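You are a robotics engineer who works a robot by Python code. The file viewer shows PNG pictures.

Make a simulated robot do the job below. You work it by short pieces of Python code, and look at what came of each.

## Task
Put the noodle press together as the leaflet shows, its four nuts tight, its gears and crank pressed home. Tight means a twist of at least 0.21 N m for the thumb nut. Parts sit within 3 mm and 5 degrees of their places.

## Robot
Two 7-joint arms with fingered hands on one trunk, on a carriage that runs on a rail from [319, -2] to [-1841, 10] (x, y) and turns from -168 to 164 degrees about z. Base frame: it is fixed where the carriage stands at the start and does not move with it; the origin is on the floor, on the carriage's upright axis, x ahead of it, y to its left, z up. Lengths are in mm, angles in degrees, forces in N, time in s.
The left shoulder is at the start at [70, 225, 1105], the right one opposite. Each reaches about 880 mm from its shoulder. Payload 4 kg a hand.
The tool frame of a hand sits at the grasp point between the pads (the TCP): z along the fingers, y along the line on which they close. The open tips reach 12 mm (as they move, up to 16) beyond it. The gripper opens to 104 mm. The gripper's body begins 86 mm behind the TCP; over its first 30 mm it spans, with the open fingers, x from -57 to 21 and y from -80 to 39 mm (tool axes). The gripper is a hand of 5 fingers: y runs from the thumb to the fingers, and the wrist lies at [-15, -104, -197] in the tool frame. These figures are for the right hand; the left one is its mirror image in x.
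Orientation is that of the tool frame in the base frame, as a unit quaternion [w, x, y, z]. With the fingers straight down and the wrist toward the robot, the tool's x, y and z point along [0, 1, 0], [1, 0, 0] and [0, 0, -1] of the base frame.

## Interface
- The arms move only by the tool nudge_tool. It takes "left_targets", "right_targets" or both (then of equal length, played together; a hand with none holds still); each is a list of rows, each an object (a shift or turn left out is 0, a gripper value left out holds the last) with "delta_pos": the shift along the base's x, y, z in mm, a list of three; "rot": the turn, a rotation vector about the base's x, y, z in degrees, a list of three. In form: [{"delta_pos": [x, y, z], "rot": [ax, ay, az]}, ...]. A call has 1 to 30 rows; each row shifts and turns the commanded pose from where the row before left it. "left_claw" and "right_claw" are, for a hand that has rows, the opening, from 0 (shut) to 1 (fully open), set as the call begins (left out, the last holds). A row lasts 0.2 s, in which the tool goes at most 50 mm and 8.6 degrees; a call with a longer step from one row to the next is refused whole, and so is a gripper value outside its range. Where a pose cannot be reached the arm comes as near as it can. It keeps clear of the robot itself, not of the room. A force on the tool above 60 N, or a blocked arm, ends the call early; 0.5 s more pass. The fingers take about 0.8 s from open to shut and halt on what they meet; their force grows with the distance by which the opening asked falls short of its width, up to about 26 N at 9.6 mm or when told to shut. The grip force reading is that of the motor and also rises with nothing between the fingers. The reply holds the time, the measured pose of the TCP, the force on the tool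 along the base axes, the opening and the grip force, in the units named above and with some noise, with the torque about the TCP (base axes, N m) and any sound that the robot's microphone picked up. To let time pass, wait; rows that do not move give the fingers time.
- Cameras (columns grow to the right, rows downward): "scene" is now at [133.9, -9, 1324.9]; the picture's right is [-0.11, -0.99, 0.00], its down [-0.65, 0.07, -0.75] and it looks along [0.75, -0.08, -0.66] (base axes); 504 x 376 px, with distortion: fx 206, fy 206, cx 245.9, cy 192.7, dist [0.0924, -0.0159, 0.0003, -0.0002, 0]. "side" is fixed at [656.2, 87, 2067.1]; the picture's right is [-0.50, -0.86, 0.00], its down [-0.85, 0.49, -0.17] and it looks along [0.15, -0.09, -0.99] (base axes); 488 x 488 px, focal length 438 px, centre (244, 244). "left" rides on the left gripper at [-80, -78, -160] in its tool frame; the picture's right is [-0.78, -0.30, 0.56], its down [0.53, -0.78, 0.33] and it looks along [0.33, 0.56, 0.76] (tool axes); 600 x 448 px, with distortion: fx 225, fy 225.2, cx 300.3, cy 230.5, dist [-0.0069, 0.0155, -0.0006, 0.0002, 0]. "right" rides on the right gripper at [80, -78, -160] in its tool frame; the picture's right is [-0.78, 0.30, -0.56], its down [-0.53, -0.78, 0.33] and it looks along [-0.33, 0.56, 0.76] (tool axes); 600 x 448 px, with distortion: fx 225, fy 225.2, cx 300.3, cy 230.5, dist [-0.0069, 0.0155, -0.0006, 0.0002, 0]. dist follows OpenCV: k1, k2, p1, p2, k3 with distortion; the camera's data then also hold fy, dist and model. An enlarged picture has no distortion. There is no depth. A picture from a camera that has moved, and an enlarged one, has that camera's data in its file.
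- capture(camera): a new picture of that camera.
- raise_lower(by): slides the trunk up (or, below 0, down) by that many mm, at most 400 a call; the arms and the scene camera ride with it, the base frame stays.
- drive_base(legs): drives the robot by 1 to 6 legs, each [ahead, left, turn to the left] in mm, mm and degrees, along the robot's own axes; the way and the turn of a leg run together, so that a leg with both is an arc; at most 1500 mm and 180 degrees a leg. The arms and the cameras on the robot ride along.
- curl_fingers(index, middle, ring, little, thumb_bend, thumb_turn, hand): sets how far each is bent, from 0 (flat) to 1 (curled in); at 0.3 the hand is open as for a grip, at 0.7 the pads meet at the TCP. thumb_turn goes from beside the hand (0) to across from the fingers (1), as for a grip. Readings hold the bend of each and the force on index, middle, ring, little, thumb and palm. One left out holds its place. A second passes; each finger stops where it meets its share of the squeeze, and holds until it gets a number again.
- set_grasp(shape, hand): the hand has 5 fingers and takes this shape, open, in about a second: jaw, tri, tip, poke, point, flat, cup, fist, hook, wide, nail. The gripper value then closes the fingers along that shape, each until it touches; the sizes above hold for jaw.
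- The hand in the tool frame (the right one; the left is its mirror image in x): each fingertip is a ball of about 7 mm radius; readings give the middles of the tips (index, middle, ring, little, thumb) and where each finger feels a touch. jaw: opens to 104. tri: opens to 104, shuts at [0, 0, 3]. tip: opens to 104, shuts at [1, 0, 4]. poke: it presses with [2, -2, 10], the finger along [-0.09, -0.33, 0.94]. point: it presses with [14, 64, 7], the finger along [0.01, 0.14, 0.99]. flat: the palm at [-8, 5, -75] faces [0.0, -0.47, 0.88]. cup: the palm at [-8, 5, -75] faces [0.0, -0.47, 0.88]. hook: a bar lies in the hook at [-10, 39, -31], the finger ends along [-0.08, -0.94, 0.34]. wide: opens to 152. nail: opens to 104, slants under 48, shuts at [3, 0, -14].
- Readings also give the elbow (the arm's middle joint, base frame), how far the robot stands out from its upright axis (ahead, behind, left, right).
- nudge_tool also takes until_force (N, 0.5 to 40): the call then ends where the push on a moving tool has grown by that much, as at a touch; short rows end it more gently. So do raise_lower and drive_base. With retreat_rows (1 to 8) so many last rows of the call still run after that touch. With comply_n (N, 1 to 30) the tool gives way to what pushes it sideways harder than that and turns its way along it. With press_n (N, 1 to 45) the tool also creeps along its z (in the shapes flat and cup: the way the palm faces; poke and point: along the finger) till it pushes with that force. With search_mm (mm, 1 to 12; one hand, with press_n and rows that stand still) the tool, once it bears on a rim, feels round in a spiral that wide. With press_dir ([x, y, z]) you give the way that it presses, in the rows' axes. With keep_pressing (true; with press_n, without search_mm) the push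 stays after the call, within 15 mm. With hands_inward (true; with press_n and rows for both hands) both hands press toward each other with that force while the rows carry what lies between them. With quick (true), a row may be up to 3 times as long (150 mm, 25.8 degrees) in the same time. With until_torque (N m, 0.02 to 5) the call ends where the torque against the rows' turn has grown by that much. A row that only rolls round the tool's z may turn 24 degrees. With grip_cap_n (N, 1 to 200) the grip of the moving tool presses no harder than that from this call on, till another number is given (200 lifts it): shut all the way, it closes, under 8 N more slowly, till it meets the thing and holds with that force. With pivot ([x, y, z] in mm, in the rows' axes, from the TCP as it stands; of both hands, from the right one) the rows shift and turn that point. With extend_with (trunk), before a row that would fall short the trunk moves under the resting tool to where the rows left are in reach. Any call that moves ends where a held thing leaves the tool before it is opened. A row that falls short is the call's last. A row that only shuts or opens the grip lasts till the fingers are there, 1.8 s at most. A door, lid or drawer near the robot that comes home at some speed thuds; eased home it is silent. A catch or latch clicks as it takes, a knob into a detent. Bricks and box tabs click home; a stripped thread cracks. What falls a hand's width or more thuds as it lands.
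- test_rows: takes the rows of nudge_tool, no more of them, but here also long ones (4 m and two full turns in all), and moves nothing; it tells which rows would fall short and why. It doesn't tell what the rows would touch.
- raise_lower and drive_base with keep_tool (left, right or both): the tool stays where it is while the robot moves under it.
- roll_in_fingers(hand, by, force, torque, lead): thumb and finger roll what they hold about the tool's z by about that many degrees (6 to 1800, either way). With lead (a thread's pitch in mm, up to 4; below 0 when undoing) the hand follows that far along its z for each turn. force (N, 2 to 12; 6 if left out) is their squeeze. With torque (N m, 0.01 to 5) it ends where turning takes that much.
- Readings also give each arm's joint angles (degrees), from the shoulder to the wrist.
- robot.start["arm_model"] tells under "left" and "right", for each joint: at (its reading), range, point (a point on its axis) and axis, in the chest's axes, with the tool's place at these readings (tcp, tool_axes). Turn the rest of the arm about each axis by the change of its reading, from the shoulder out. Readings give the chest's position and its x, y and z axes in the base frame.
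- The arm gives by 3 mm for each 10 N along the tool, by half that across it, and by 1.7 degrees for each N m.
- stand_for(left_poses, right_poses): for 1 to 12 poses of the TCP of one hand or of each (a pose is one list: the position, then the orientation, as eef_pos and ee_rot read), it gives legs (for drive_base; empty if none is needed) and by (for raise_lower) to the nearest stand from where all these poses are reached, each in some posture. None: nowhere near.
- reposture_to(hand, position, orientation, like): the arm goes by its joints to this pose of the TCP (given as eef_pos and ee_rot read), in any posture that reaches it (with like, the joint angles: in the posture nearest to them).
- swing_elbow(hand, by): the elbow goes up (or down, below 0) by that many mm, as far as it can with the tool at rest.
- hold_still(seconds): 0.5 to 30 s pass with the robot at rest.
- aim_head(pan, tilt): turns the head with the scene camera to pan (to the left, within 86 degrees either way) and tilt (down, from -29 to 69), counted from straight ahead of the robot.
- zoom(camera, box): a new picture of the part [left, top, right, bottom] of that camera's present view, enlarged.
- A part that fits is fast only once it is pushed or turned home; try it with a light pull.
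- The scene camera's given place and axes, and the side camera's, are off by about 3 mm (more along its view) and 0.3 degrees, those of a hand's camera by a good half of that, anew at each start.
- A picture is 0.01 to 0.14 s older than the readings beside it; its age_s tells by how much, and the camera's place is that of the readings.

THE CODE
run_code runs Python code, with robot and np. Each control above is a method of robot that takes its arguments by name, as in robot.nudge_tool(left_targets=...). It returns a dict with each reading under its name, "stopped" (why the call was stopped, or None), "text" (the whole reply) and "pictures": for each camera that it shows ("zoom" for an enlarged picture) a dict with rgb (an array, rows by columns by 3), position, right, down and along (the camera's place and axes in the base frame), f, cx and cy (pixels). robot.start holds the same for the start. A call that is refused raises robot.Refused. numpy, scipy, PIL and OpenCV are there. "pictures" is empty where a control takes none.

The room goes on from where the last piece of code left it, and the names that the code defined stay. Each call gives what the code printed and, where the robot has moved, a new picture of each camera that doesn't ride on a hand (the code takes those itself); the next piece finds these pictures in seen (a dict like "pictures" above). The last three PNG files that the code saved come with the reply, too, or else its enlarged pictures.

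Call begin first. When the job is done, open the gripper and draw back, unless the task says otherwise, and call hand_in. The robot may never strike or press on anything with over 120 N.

Request:
begin()

```text
The code runs in /workdir/runs/start0.
t: 0.0
left_eef_pos: [529.8, 112.2, 1038.5]
left_ee_rot: [0.001, 0.707, 0.707, -0.001]
left_wrist_force: [-0.1, 0.5, 0.3]
left_torque: [0.04, -0.01, 0.02]
left_finger_gap: 103.3
left_grasp_force: 0.0
left_shape: jaw
left_bend: [0.3, 0.3, 0.3, 0.3, 0.3, 0.97]
left_finger forces: [0.0, 0.1, 0.0, 0.0, 0.1, 0.1]
left_fingertips: [[-5.5, 58.1, 2.4], [11.4, 58.6, 4.0], [28.4, 59.5, 0.0], [43.0, 57.0, -18.7], [0.0, -59.7, 2.1]]
left_joint angles: [77.5, 30.6, -50.2, 114.6, 53.9, -112.4, 61.6]
left_elbow: [367.8, 383.9, 1052.6]
right_eef_pos: [462.5, -290.8, 1073.8]
right_ee_rot: [0.0, 0.706, 0.708, 0.0]
right_wrist_force: [-0.2, 0.4, 0.6]
right_torque: [0.0, 0.0, -0.04]
right_finger_gap: 103.5
right_grasp_force: 0.1
right_shape: jaw
right_bend: [0.3, 0.3, 0.3, 0.3, 0.3, 0.97]
right_finger forces: [0.0, 0.0, 0.1, 0.1, 0.0, 0.0]
right_fingertips: [[5.3, 57.5, 3.2], [-11.4, 59.4, 3.9], [-27.9, 58.9, -0.2], [-43.7, 56.6, -18.9], [0.2, -59.1, 2.7]]
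right_joint angles: [-6.9, 122.0, 25.5, 124.7, 97.2, -59.0, 51.5]
right_elbow: [110.3, -509.8, 1287.6]
trunk travel left (down, up): [-600.0, 340.0]
robot x, y, heading: [-2.9, -2.7, -0.1]
stands out: [605.0, 2062.0, 461.0, 590.0]
chest position: [-0.1, 0.0, 1105.8]
chest axes: [[1.0, 0.0, 0.0], [0.0, 1.0, 0.0], [0.0, 0.0, 1.0]]
head pan, tilt: [-6.1, 41.0]
at 0 s; pictures: scene, side
```

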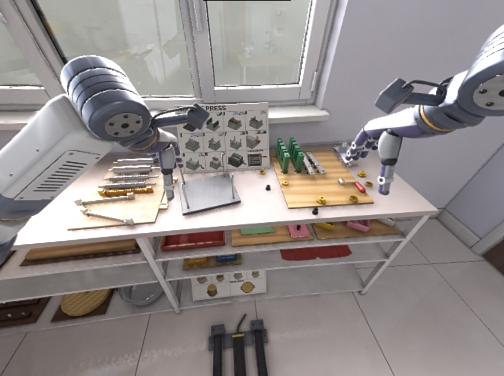

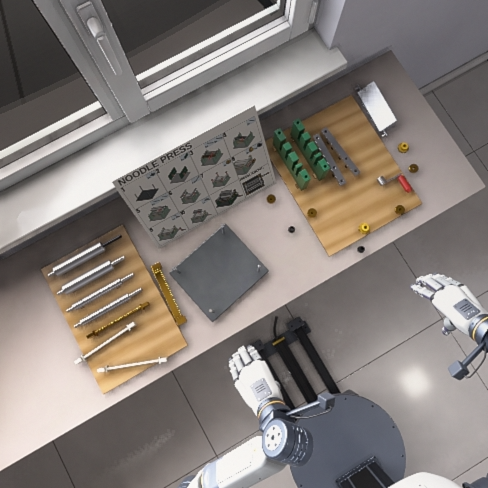

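```python
import PIL.Image as I
def sv(p,n):
    I.fromarray(np.asarray(p['rgb']).astype('uint8')).save(n)
r=robot.zoom(camera='scene',box=[175,95,275,175]); sv(r['pictures']['zoom'],'a.png'); print(r['text'], r['pictures']['zoom']['rgb'].shape)
r=robot.zoom(camera='side',box=[110,100,285,255]); sv(r['pictures']['zoom'],'b.png')
print(robot.start.keys()); print(robot.start['arm_model'])
```

```text
4.81 times; it has an f, cx and cy of its own (376, 504, 3)
dict_keys(['stopped', 'text', 't', 'left_eef_pos', 'left_ee_rot', 'left_wrist_force', 'left_torque', 'left_finger_gap', 'left_grasp_force', 'left_shape', 'left_bend', 'left_finger forces', 'left_fingertips', 'left_joint angles', 'left_elbow', 'right_eef_pos', 'right_ee_rot', 'right_wrist_force', 'right_torque', 'right_finger_gap', 'right_grasp_force', 'right_shape', 'right_bend', 'right_finger forces', 'right_fingertips', 'right_joint angles', 'right_elbow', 'trunk travel left (down, up)', 'robot x, y, heading', 'stands out', 'chest position', 'chest axes', 'head pan, tilt', 'pictures', 'arm_model'])
{'left': {'at': [77.54, 30.58, -50.16, 114.61, 53.88, -112.4, 61.56], 'range': [[-66.0, 170.0], [-23.0, 147.0], [-147.0, 147.0], [2.0, 144.0], [-164.0, 164.0], [-115.0, 115.0], [-172.0, 172.0]], 'point': [[70.0, 155.0, 0.0], [70.0, 225.0, 0.0], [155.7, 276.9, -18.9], [366.2, 384.8, -52.3], [398.3, 305.3, 7.1], [424.9, 128.4, 131.0], [458.0, 128.4, 87.1]], 'axis': [[0.0, -1.0, 0.0], [0.2158, 0.0, 0.9764], [-0.8406, -0.5088, 0.1857], [0.1526, -0.5515, -0.8201], [-0.1224, 0.8129, -0.5695], [-0.7022, -0.4764, -0.5292], [-0.6018, 0.0, 0.7986]], 'slides': [False, False, False, False, False, False, False], 'tcp': [529.4, 113.4, -66.2], 'tool_axes': [[-0.0001, 1.0, -0.0001], [1.0, 0.0001, 0.0], [0.0, -0.0001, -1.0]]}, 'right': {'at':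 [-6.87, 122.04, 25.52, 124.72, 97.23, -58.97, 51.5], 'range': [[-66.0, 170.0], [-23.0, 147.0], [-147.0, 147.0], [2.0, 144.0], [-164.0, 164.0], [-115.0, 115.0], [-172.0, 172.0]], 'point': [[70.0, -155.0, 0.0], [70.0, -225.0, 0.0], [76.5, -311.5, 53.7], [110.4, -508.7, 184.2], [197.5, -451.3, 186.4], [357.7, -305.4, 166.7], [390.8, -305.4, 122.8]], 'axis': [[0.0, -1.0, 0.0], [-0.9928, 0.0, 0.1197], [0.0635, -0.8477, 0.5266], [-0.3361, 0.4787, 0.8111], [0.7362, 0.6706, -0.0907], [0.625, -0.6224, 0.4711], [0.6019, -0.0001, -0.7986]], 'slides': [False, False, False, False, False, False, False], 'tcp': [462.1, -290.4, -30.6], 'tool_axes': [[0.0, 1.0, -0.0002], [1.0, 0.0, 0.0001], [0.0001, -0.0002, -1.0]]}}
at 0 s; pictures: a.png, b.png
```

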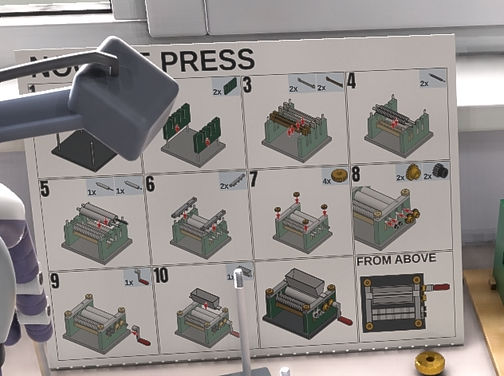

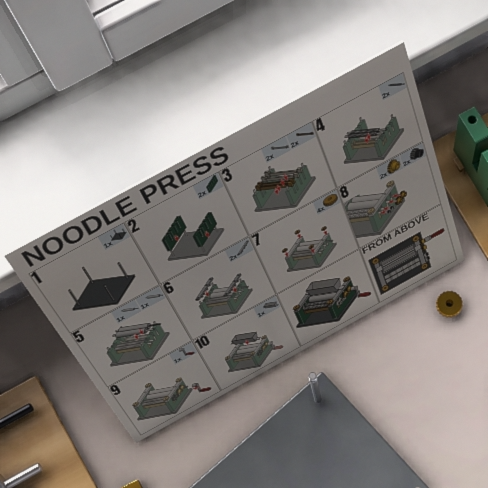

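```python
def zm(cam,box,n=None,up=2):
    r=robot.zoom(camera=cam,box=[int(b) for b in box]); p=r['pictures']['zoom']
    if n:
        im=I.fromarray(np.asarray(p['rgb']).astype('uint8')); im=im.resize((int(im.width*up),int(im.height*up)),I.LANCZOS); im.save(n)
    return p
zm('side',[30,215,200,400],'a.png'); zm('side',[260,70,440,260],'b.png'); zm('side',[150,205,290,335],'c.png')
```

```text
at 0 s; pictures: a.png, b.png, c.png
```

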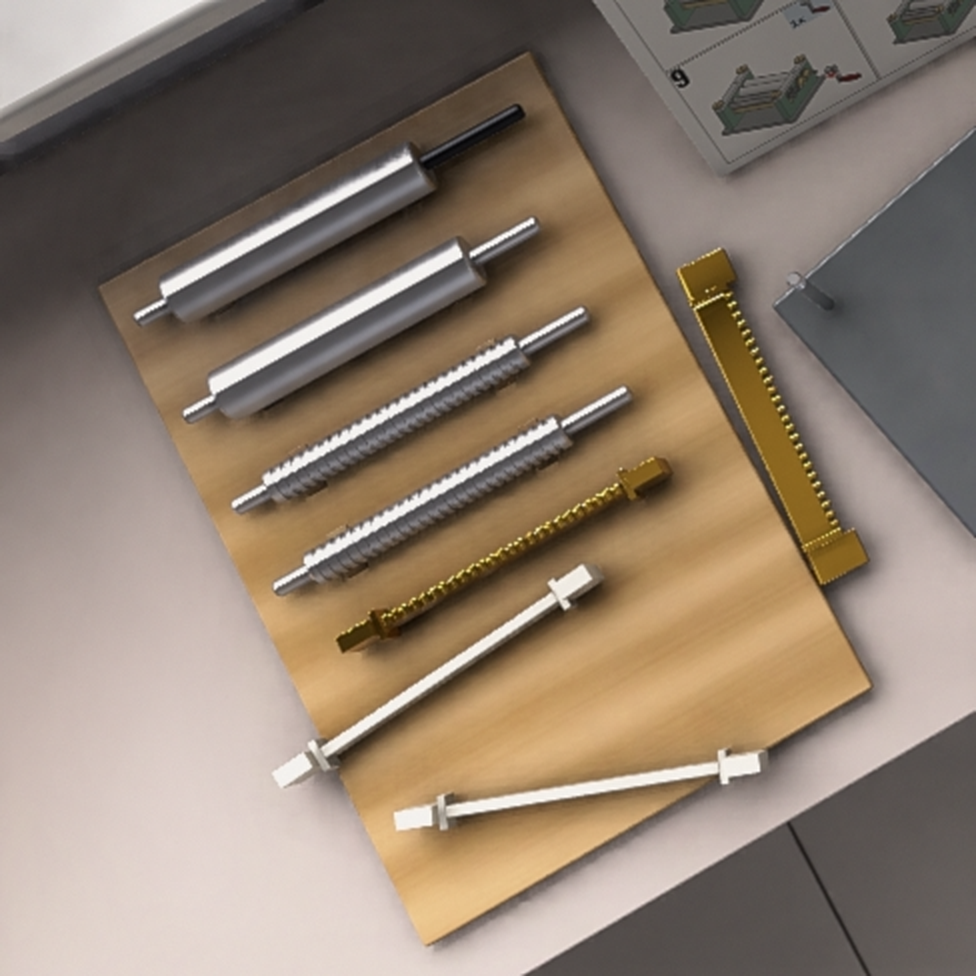

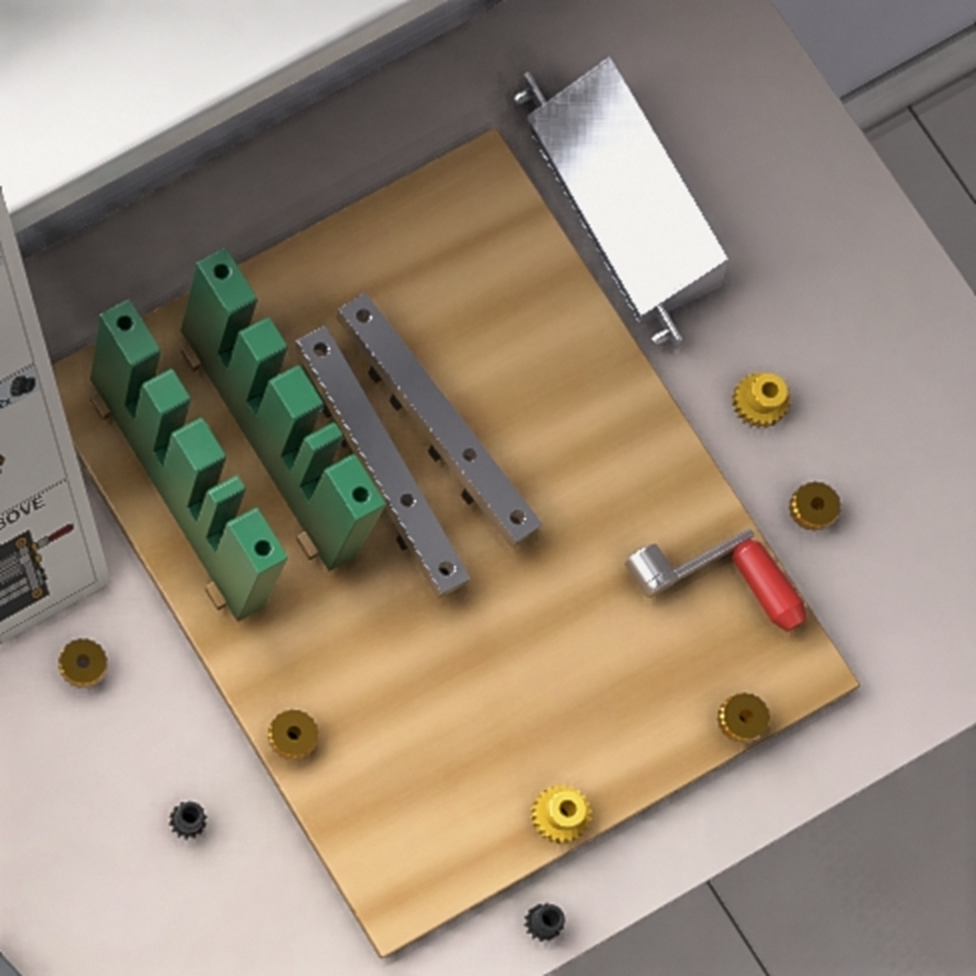

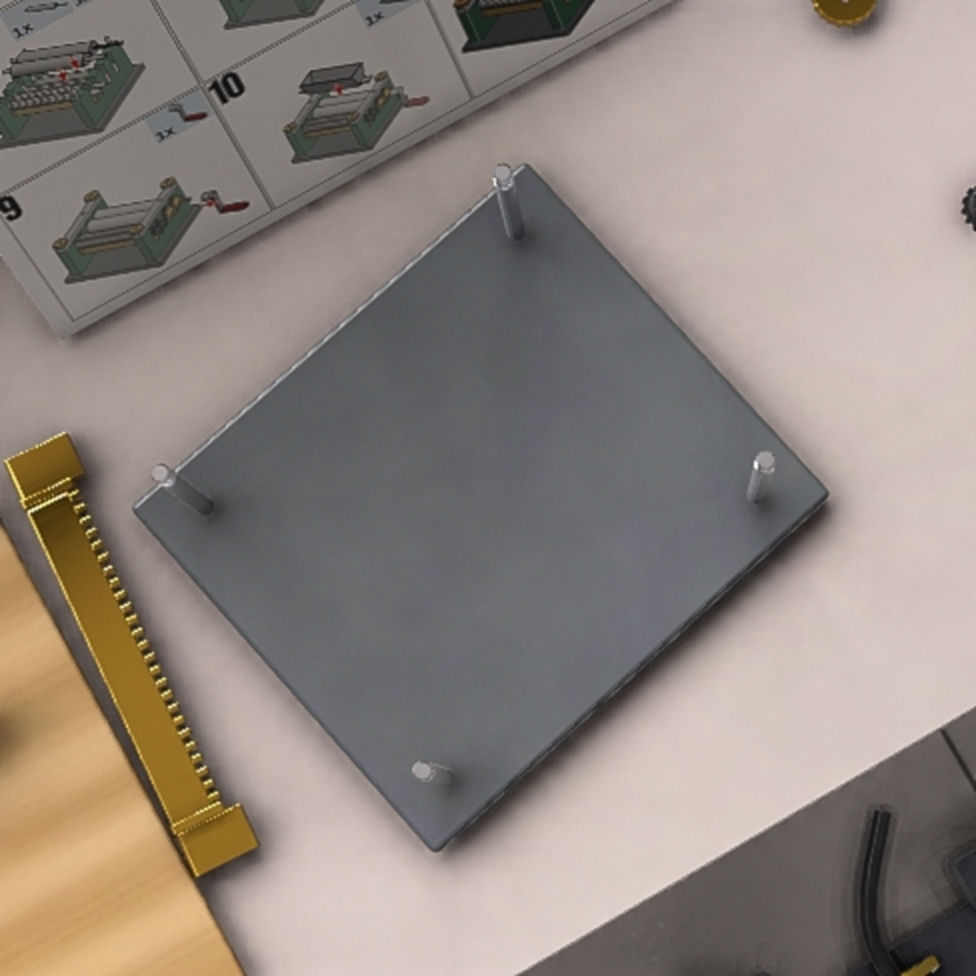

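```python
def cap(cam,n=None,up=1.5):
    r=robot.capture(camera=cam); p=r['pictures'][cam]
    if n:
        im=I.fromarray(np.asarray(p['rgb']).astype('uint8')); im=im.resize((int(im.width*up),int(im.height*up)),I.LANCZOS); im.save(n)
    return p
p=cap('left','a.png');print({k:v for k,v in p.items() if k!='rgb'})
cap('right','b.png')
p=zm('scene',[185,105,269,168],'c.png',3);print({k:v for k,v in p.items() if k!='rgb'})
```

```text
{'position': array([ 453.1,   33.3, 1196.4]), 'right': array([-0.2965, -0.7762, -0.5565]), 'down': array([-0.7768,  0.535 , -0.3324]), 'along': array([ 0.5557,  0.3337, -0.7615]), 'f': 225.0, 'cx': 300.3, 'cy': 230.5, 'fy': 225.2, 'dist': array([-0.0069,  0.0155, -0.0006,  0.0002,  0.    ]), 'model': 'radial', 'age_s': 0.031}
{'position': array([ 133.9,   -9. , 1324.9]), 'right': array([-0.1071, -0.9942,  0.    ]), 'down': array([-0.6521,  0.0702, -0.7549]), 'along': array([ 0.7505, -0.0808, -0.6559]), 'f': 1245.4, 'cx': 364.7, 'cy': 523.2, 'age_s': 0.05}
at 0 s; pictures: a.png, b.png, c.png
```

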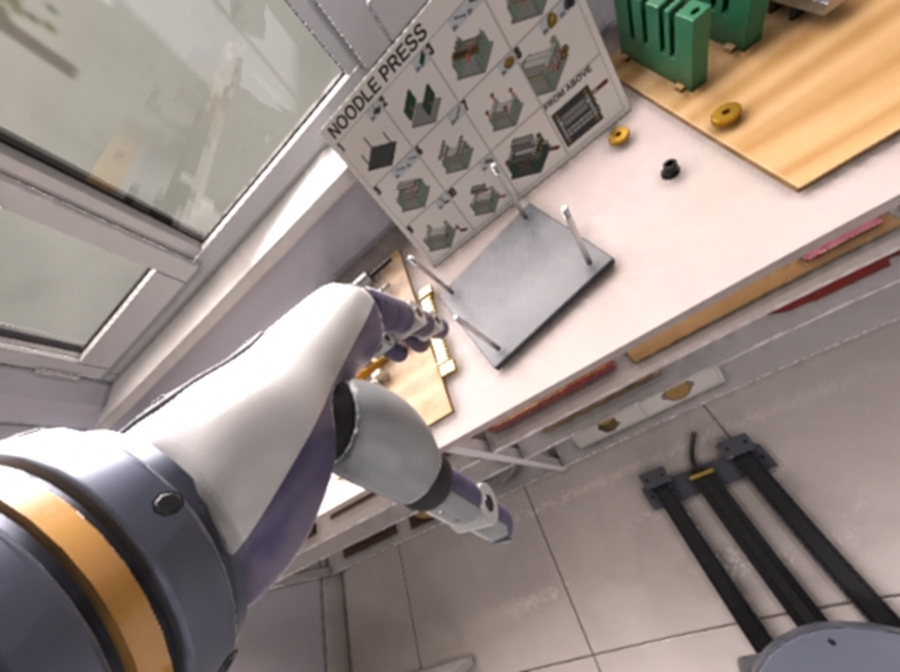

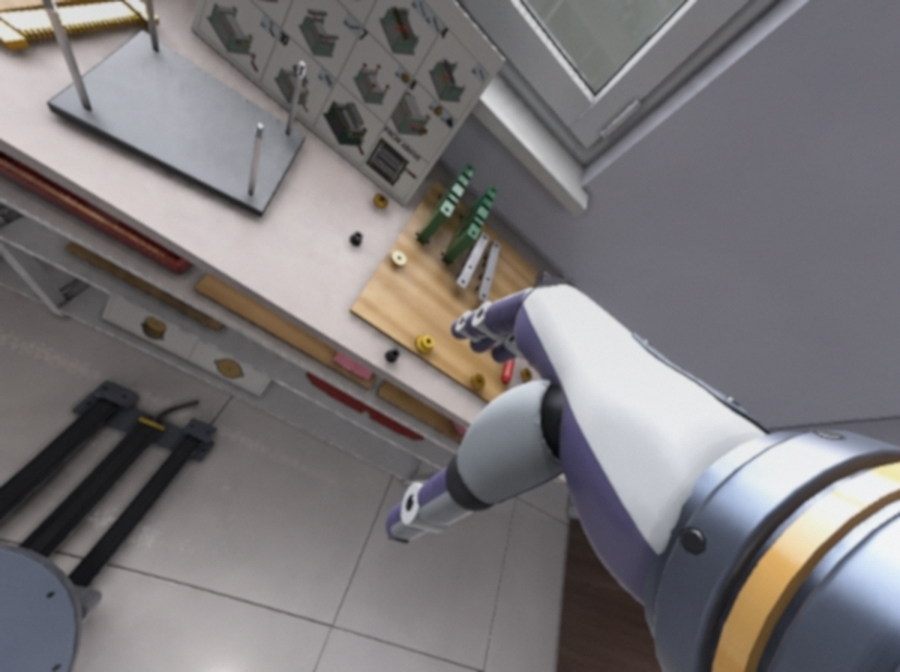

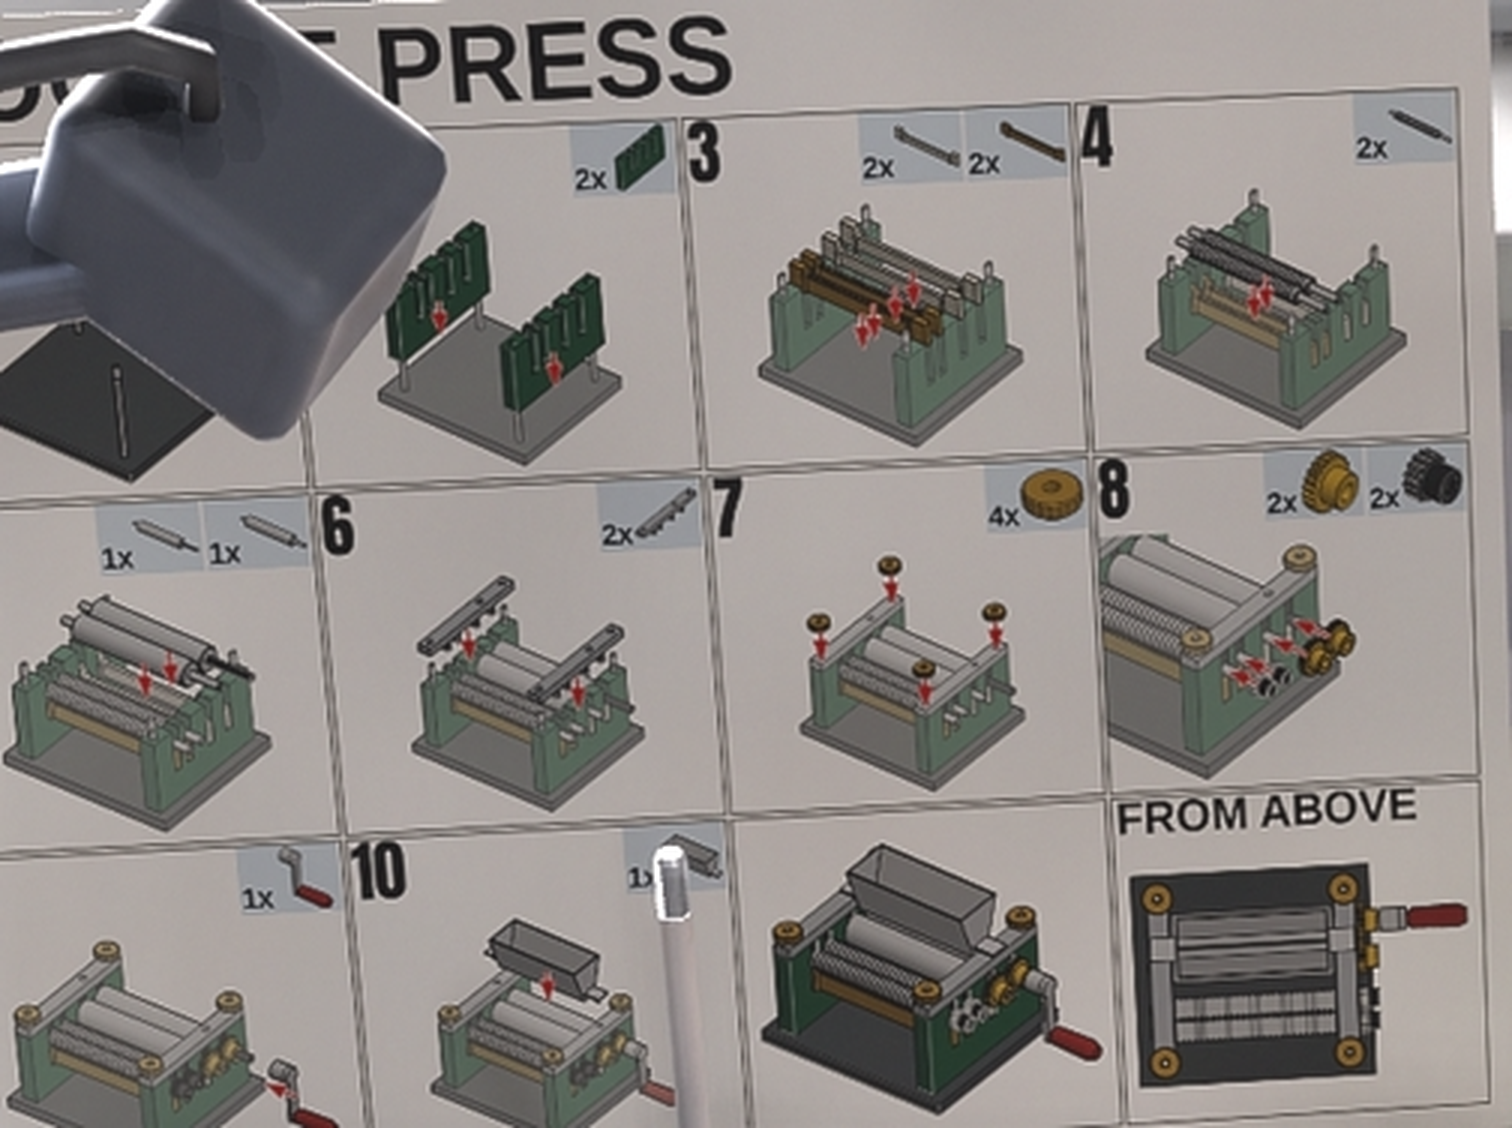

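```python
src=r'''
import cv2, numpy as np, PIL.Image as I, PIL.ImageDraw as D
from scipy.spatial.transform import Rotation as Ro
np.set_printoptions(precision=2,suppress=True,linewidth=160)
A=lambda *a: np.array(a[0] if len(a)==1 else a,float)
def un(v): v=np.asarray(v,float); return v/np.linalg.norm(v)
def camR(p): return np.array([p['right'],p['down'],p['along']],float)
def camK(p): return np.array([[p['f'],0,p['cx']],[0,p.get('fy',p['f']),p['cy']],[0,0,1.]])
def proj(p,X):
    X=np.asarray(X,float); s=X.ndim==1; X=X.reshape(-1,3)
    c=(X-np.asarray(p['position']))@camR(p).T
    x=c[:,0]/c[:,2]; y=c[:,1]/c[:,2]
    if 'dist' in p and p['dist'] is not None:
        k1,k2,p1,p2,k3=p['dist']; r2=x*x+y*y; k=1+k1*r2+k2*r2**2+k3*r2**3
        x,y=x*k+2*p1*x*y+p2*(r2+2*x*x), y*k+p1*(r2+2*y*y)+2*p2*x*y
    o=np.c_[p['f']*x+p['cx'],p.get('fy',p['f'])*y+p['cy']]
    return o[0] if s else o
def ray(p,uv):
    uv=np.asarray(uv,float)
    if 'dist' in p and p['dist'] is not None:
        x,y=cv2.undistortPoints(uv.reshape(1,1,2),camK(p),np.asarray(p['dist'],float)).ravel()
    else: x,y=(uv[0]-p['cx'])/p['f'],(uv[1]-p['cy'])/p.get('fy',p['f'])
    return un(camR(p).T@A(x,y,1))
def onz(p,uv,z):
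    d=ray(p,uv);o=np.asarray(p['position'],float);return o+d*(z-o[2])/d[2]
def onplane(p,uv,P,n):
    d=ray(p,uv);o=np.asarray(p['position'],float);return o+d*((A(P)-o)@A(n))/(d@A(n))
def tri(*obs):
    M=np.zeros((3,3));b=np.zeros(3);L=[]
    for p,uv in obs:
        d=ray(p,uv);o=np.asarray(p['position'],float);Q=np.eye(3)-np.outer(d,d);M+=Q;b+=Q@o;L.append((Q,o))
    X=np.linalg.solve(M,b); return X,np.array([np.linalg.norm(Q@(X-o)) for Q,o in L])
def upsc(p,up):
    q=dict(p); im=np.asarray(p['rgb']).astype('uint8')
    q['rgb']=cv2.resize(im,None,fx=up,fy=up,interpolation=cv2.INTER_CUBIC)
    q['f']=p['f']*up; q['fy']=p.get('fy',p['f'])*up; q['cx']=(p['cx']+.5)*up-.5; q['cy']=(p['cy']+.5)*up-.5
    return q
def sv(p,n): I.fromarray(np.asarray(p['rgb'] if isinstance(p,dict) else p).astype('uint8')).save(n)
def cap(cam,n=None,up=1.5):
    p=robot.capture(camera=cam)['pictures'][cam]; p=upsc(p,up) if up!=1 else p
    if n: sv(p,n)
    return p
SZ={'scene':(504,376),'side':(488,488),'left':(600,448),'right':(600,448)}
def zm(cam,box,n=None,up=2):
    p=robot.zoom(camera=cam,box=[int(round(b)) for b in box])['pictures']['zoom']; p=upsc(p,up) if up!=1 else p
    if n: sv(p,n)
    return p
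def look(cam,X,mag=6,n=None,up=2):
    p=robot.capture(camera=cam)['pictures'][cam]
    u,v=proj(p,A(X)); W,H=SZ[cam]; w=W/mag;h=H/mag
    l=min(max(u-w/2,0),W-w);t=min(max(v-h/2,0),H-h)
    return zm(cam,[l,t,l+w,t+h],n,up)
def ortho(p,c,half,res=0.25,n=None,ex=(0,-1,0),ey=(-1,0,0),grid=10,gl=True):
    # picture resampled on a plane through c; picture right=ex, down=ey
    ex=un(ex);ey=un(ey);hw,hh=(half,half) if np.isscalar(half) else half
    us=np.arange(-hw,hw,res);vs=np.arange(-hh,hh,res);U,V=np.meshgrid(us,vs)
    X=A(c)+U.reshape(-1,1)*ex+V.reshape(-1,1)*ey
    uv=proj(p,X).astype('float32')
    im=cv2.remap(np.asarray(p['rgb']).astype('uint8'),uv[:,0].reshape(U.shape),uv[:,1].reshape(U.shape),cv2.INTER_CUBIC)
    if grid:
        o=im.copy()
        for g in np.arange(-(hw//grid)*grid,hw,grid):
            x=int(round((g+hw)/res))
            if gl: cv2.line(o,(x,0),(x,im.shape[0]),(255,0,0) if abs(g)<1e-6 else (0,255,255),1)
            cv2.line(im,(x,0),(x,8),(255,0,0),1);cv2.putText(im,'%g'%g,(x-10,22),0,.4,(255,0,0),1)
        for g in np.arange(-(hh//grid)*grid,hh,grid):
            y=int(round((g+hh)/res))
            if gl: cv2.line(o,(0,y),(im.shape[1],y),(255,0,0) if abs(g)<1e-6 else (0,255,255),1)
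            cv2.line(im,(0,y),(8,y),(255,0,0),1);cv2.putText(im,'%g'%g,(10,y+4),0,.4,(255,0,0),1)
        im=cv2.addWeighted(im,.72,o,.28,0)
    if n: sv(im,n)
    return im
def q2R(q): return Ro.from_quat([q[1],q[2],q[3],q[0]]).as_matrix()
def R2q(R): x,y,z,w=Ro.from_matrix(R).as_quat(); return [float(w),float(x),float(y),float(z)]
def rv(*v): return Ro.from_rotvec(np.radians(A(*v))).as_matrix()
def Rz(a): return rv(0,0,a)
def logR(R): return np.degrees(Ro.from_matrix(R).as_rotvec())
R0=np.array([[0,1,0],[1,0,0],[0,0,-1.]])
'''
open('lib.py','w').write(src); exec(src)
pa=zm('scene',[178,125,262,188],'a.png',2)
pb=zm('scene',[170,160,254,223],'b.png',2)
pc=zm('side',[150,205,290,335],'c.png',2)
```

```text
at 0 s; pictures: a.png, b.png, c.png
```

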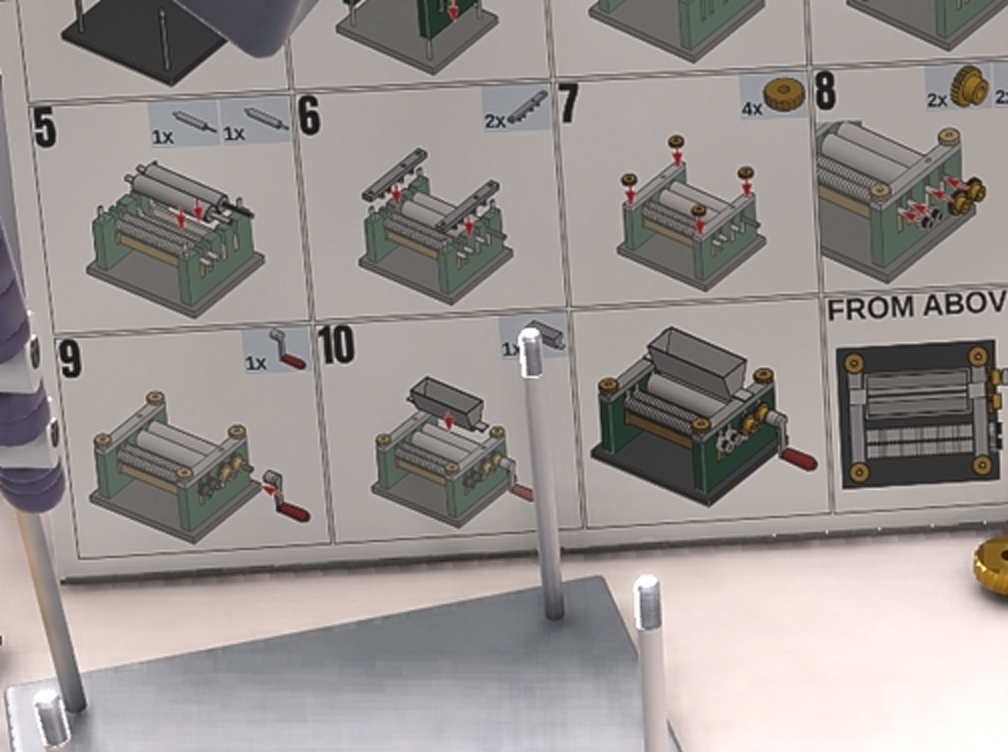

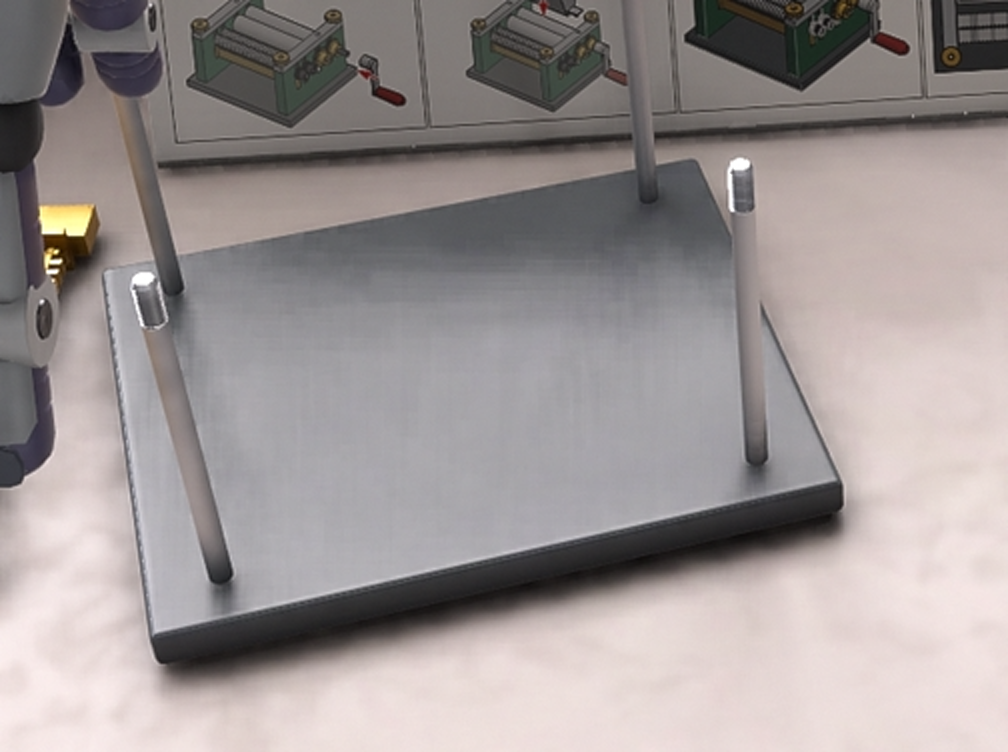

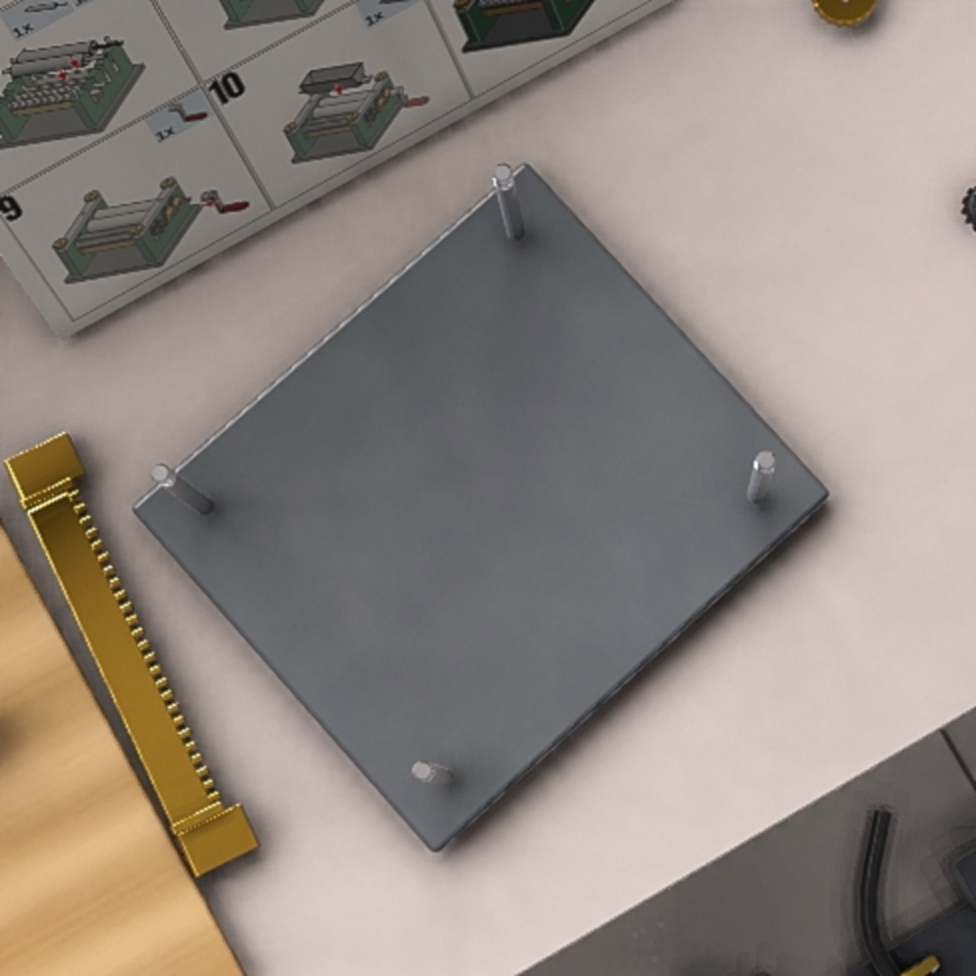

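```python
for nm,o in dict(FLtop=[(pb,(144,279)),(pc,(422,770))],FRtop=[(pb,(741,164)),(pc,(765,461))],BRtop=[(pa,(530,334)),(pc,(503,174))],
  FRc=[(pb,(841,482)),(pc,(829,493))],FLc=[(pb,(153,635)),(pc,(435,850))],BLc=[(pb,(103,271)),(pc,(133,511))],BRc=[(pb,(696,159)),(pc,(525,163))]).items():
    print(nm,*tri(*o))
print(onz(pc,(162,473),927))
print(robot.start['text'][-200:])
```

```text
FLtop [724.02 152.38 873.75] [0.17 0.17]
FRtop [760.98 -24.4  874.97] [0.93 0.93]
BRtop [912.83   8.02 875.93] [0.53 0.53]
FRc [745.9  -52.48 750.92] [0.62 0.62]
FLc [698.95 170.91 750.47] [0.23 0.23]
BLc [890.44 212.43 751.49] [0.2 0.2]
BRc [939.2  -11.38 750.95] [0.85 0.85]
[866.28 179.6  927.  ]
, heading: [-2.9, -2.7, -0.1]
stands out: [605.0, 2062.0, 461.0, 590.0]
chest position: [-0.1, 0.0, 1105.8]
chest axes: [[1.0, 0.0, 0.0], [0.0, 1.0, 0.0], [0.0, 0.0, 1.0]]
head pan, tilt: [-6.1, 41.0]
at 0 s; pictures: none, as the robot has not moved
```

```python
ps0=zm('side',[0,0,488,488],None,1)
pL0=zm('side',[30,215,200,400]); pR0=zm('side',[255,65,450,265])
ortho(ps0,(850,0,745),(650,300),1.0,'a.png',grid=100)
ortho(pL0,(850,350,750),(220,220),0.4,'b.png',grid=20,gl=False)
ortho(pR0,(850,-350,750),(240,220),0.4,'c.png',grid=20,gl=False)
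```

```text
at 0 s; pictures: a.png, b.png, c.png
```

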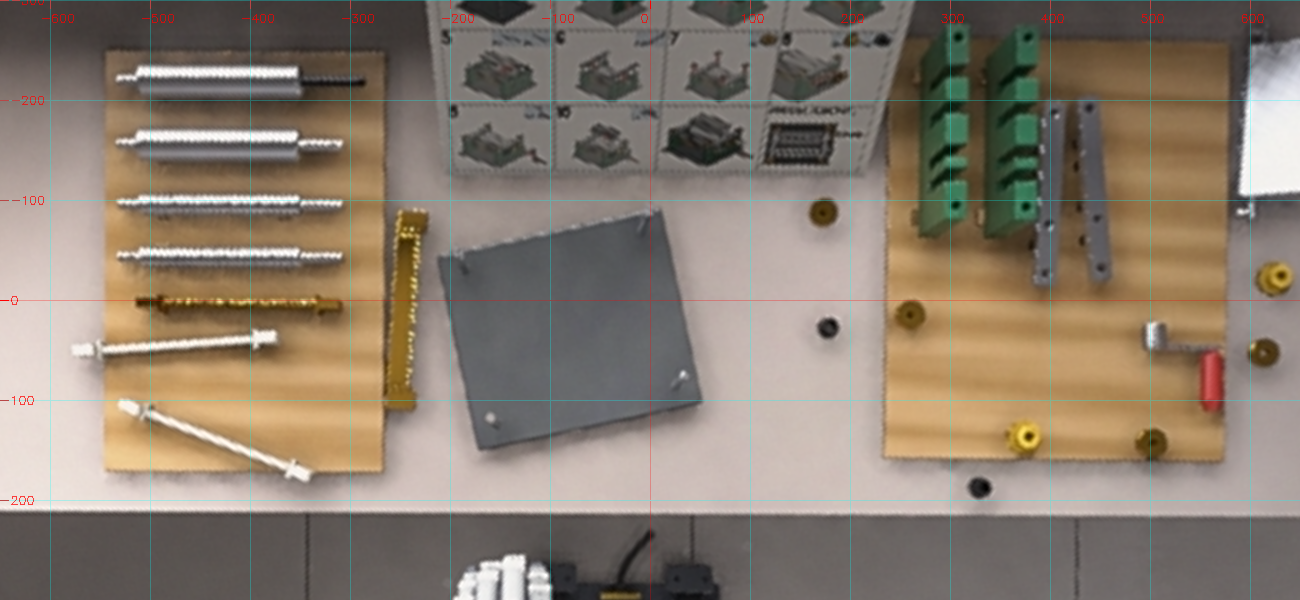

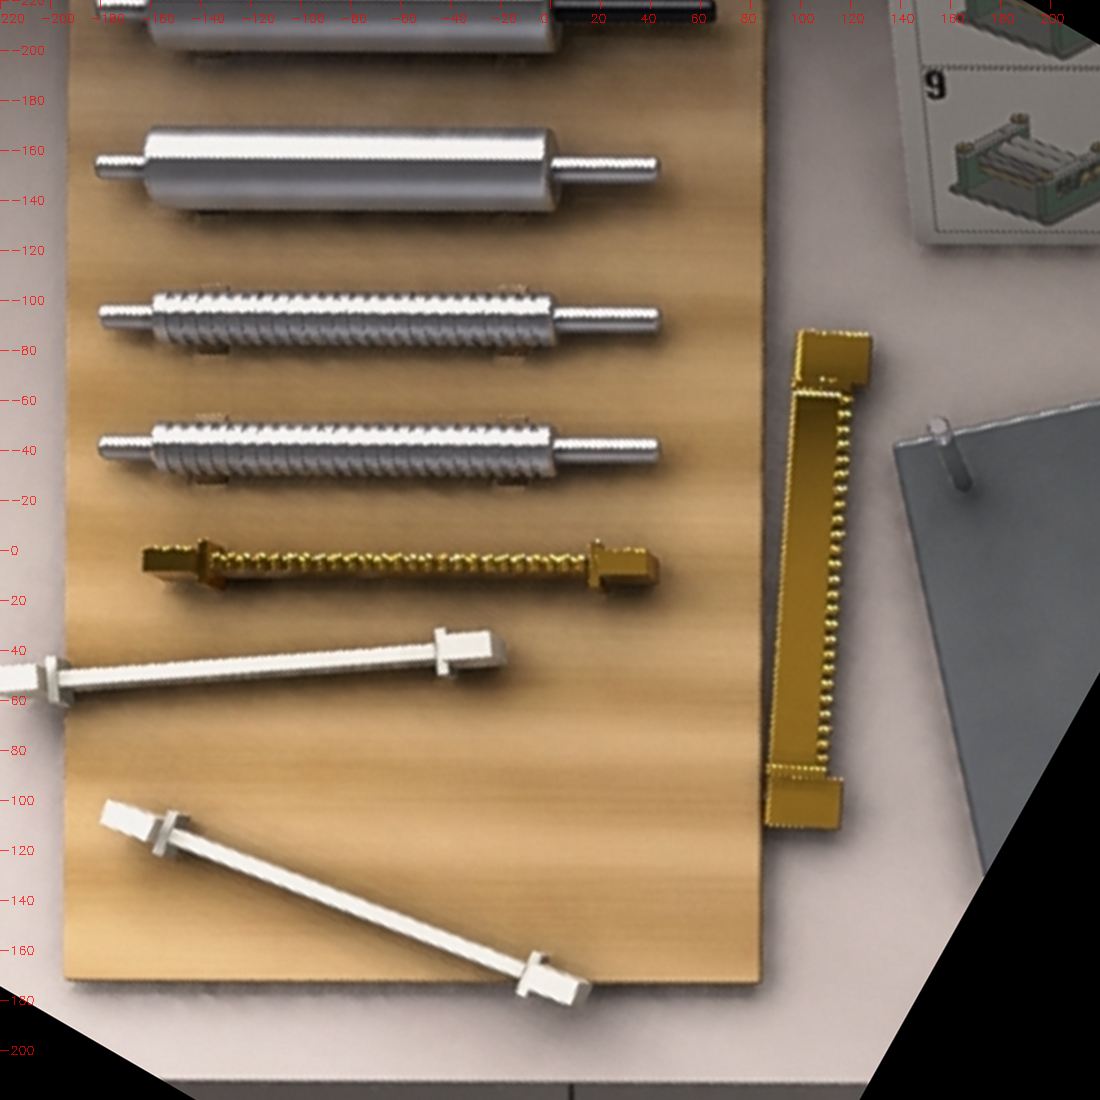

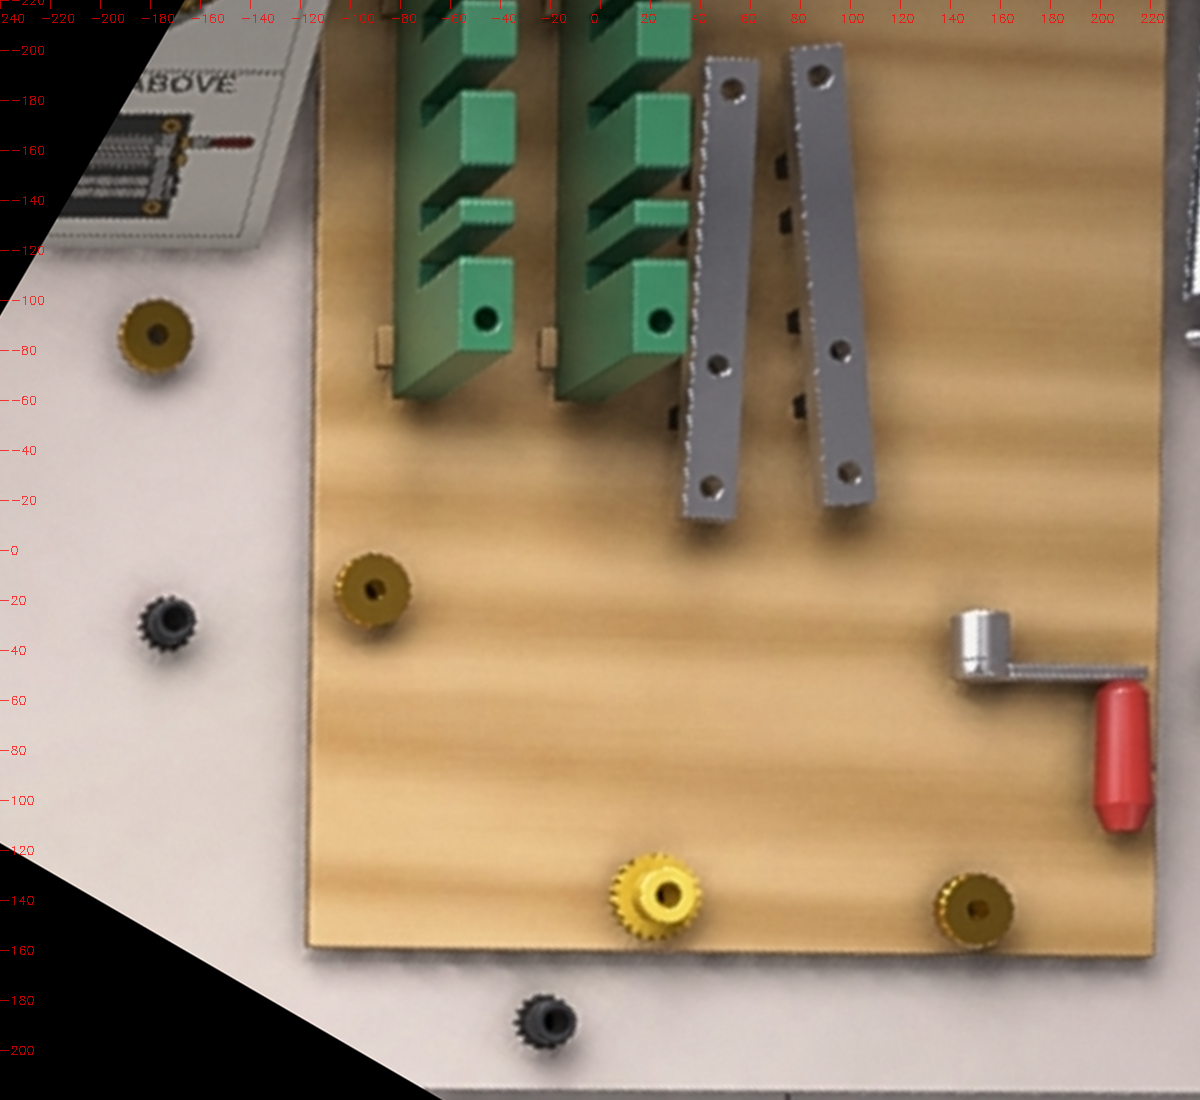

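```python
import time, os
print(os.cpu_count())
r=robot.capture(camera='scene'); print(r.keys()); print(r['text'])
print([m for m in dir(robot) if not m.startswith('_')])
r=robot.test_rows(left_targets=[{'delta_pos':[250,0,-200]}]); print(r['text'])
r=robot.hold_still(seconds=0.5); print(r['text']); print({k:v for k,v in r.items() if k not in('text','pictures')})
```

```text
2
dict_keys(['stopped', 'text', 'taken', 'pictures'])
taken
['Refused', 'start']
every row is in reach
left fingertips at the last pose, as now bent (base frame): [[837.0, 107.0, 836.0], [838.0, 124.0, 835.0], [839.0, 141.0, 839.0], [836.0, 156.0, 858.0], [720.0, 113.0, 837.0]]
t: 0.5
left_eef_pos: [529.8, 112.2, 1038.5]
left_ee_rot: [0.001, 0.707, 0.707, -0.001]
left_wrist_force: [-0.2, 0.4, 0.7]
left_mean force: [0.16, -0.23, -0.13]
left_torque: [-0.01, 0.01, 0.01]
left_finger_gap: 103.3
left_grasp_force: 0.0
left_shape: jaw
left_bend: [0.3, 0.3, 0.3, 0.3, 0.3, 0.97]
left_finger forces: [0.0, 0.0, 0.0, 0.0, 0.0, 0.0]
left_fingertips: [[-5.5, 58.1, 2.4], [11.4, 58.6, 4.0], [28.4, 59.5, 0.0], [43.0, 57.0, -18.7], [0.0, -59.7, 2.1]]
left_joint angles: [77.5, 30.6, -50.2, 114.6, 53.9, -112.4, 61.6]
left_elbow: [367.8, 383.9, 1052.6]
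right_eef_pos: [462.5, -290.8, 1073.9]
right_ee_rot: [0.0, 0.706, 0.708, 0.0]
right_wrist_force: [-0.1, -0.3, -0.5]
right_mean force: [-0.35, 0.33, -0.07]
right_torque: [0.0, 0.04, -0.02]
right_finger_gap: 103.5
right_grasp_force: 0.0
right_shape: jaw
right_bend: [0.3, 0.3, 0.3, 0.3, 0.3, 0.97]
right_finger forces: [0.0, 0.1, 0.0, 0.0, 0.1, 0.1]
right_fingertips: [[5.3, 57.5, 3.2], [-11.4, 59.4, 3.9], [-27.9, 58.9, -0.2], [-43.7, 56.6, -18.9], [0.2, -59.1, 2.7]]
right_joint angles: [-6.9, 122.0, 25.5, 124.7, 97.2, -59.0, 51.5]
right_elbow: [110.3, -509.8, 1287.6]
trunk travel left (down, up): [-600.0, 340.0]
robot x, y, heading: [-2.9, -2.7, -0.1]
stands out: [605.0, 2062.0, 462.0, 590.0]
chest position: [-0.1, 0.0, 1105.8]
chest axes: [[1.0, 0.0, 0.0], [0.0, 1.0, 0.0], [0.0, 0.0, 1.0]]
head pan, tilt: [-6.1, 41.0]
{'stopped': None, 't': 0.5, 'left_eef_pos': [529.8, 112.2, 1038.5], 'left_ee_rot': [0.001, 0.707, 0.707, -0.001], 'left_wrist_force': [-0.2, 0.4, 0.7], 'left_mean force': [0.16, -0.23, -0.13], 'left_torque': [-0.01, 0.01, 0.01], 'left_finger_gap': 103.3, 'left_grasp_force': 0.0, 'left_shape': 'jaw', 'left_bend': [0.3, 0.3, 0.3, 0.3, 0.3, 0.97], 'left_finger forces': [0.0, 0.0, 0.0, 0.0, 0.0, 0.0], 'left_fingertips': [[-5.5, 58.1, 2.4], [11.4, 58.6, 4.0], [28.4, 59.5, 0.0], [43.0, 57.0, -18.7], [0.0, -59.7, 2.1]], 'left_joint angles': [77.5, 30.6, -50.2, 114.6, 53.9, -112.4, 61.6], 'left_elbow': [367.8, 383.9, 1052.6], 'right_eef_pos': [462.5, -290.8, 1073.9], 'right_ee_rot': [0.0, 0.706, 0.708, 0.0], 'right_wrist_force': [-0.1, -0.3, -0.5], 'right_mean force': [-0.35, 0.33, -0.07], 'right_torque': [0.0, 0.04, -0.02], 'right_finger_gap': 103.5, 'right_grasp_force': 0.0, 'right_shape': 'jaw', 'right_bend': [0.3, 0.3, 0.3, 0.3, 0.3, 0.97], 'right_finger forces':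 [0.0, 0.1, 0.0, 0.0, 0.1, 0.1], 'right_fingertips': [[5.3, 57.5, 3.2], [-11.4, 59.4, 3.9], [-27.9, 58.9, -0.2], [-43.7, 56.6, -18.9], [0.2, -59.1, 2.7]], 'right_joint angles': [-6.9, 122.0, 25.5, 124.7, 97.2, -59.0, 51.5], 'right_elbow': [110.3, -509.8, 1287.6], 'trunk travel left (down, up)': [-600.0, 340.0], 'robot x, y, heading': [-2.9, -2.7, -0.1], 'stands out': [605.0, 2062.0, 462.0, 590.0], 'chest position': [-0.1, 0.0, 1105.8], 'chest axes': [[1.0, 0.0, 0.0], [0.0, 1.0, 0.0], [0.0, 0.0, 1.0]], 'head pan, tilt': [-6.1, 41.0]}
at 1 s; pictures: scene, side
```

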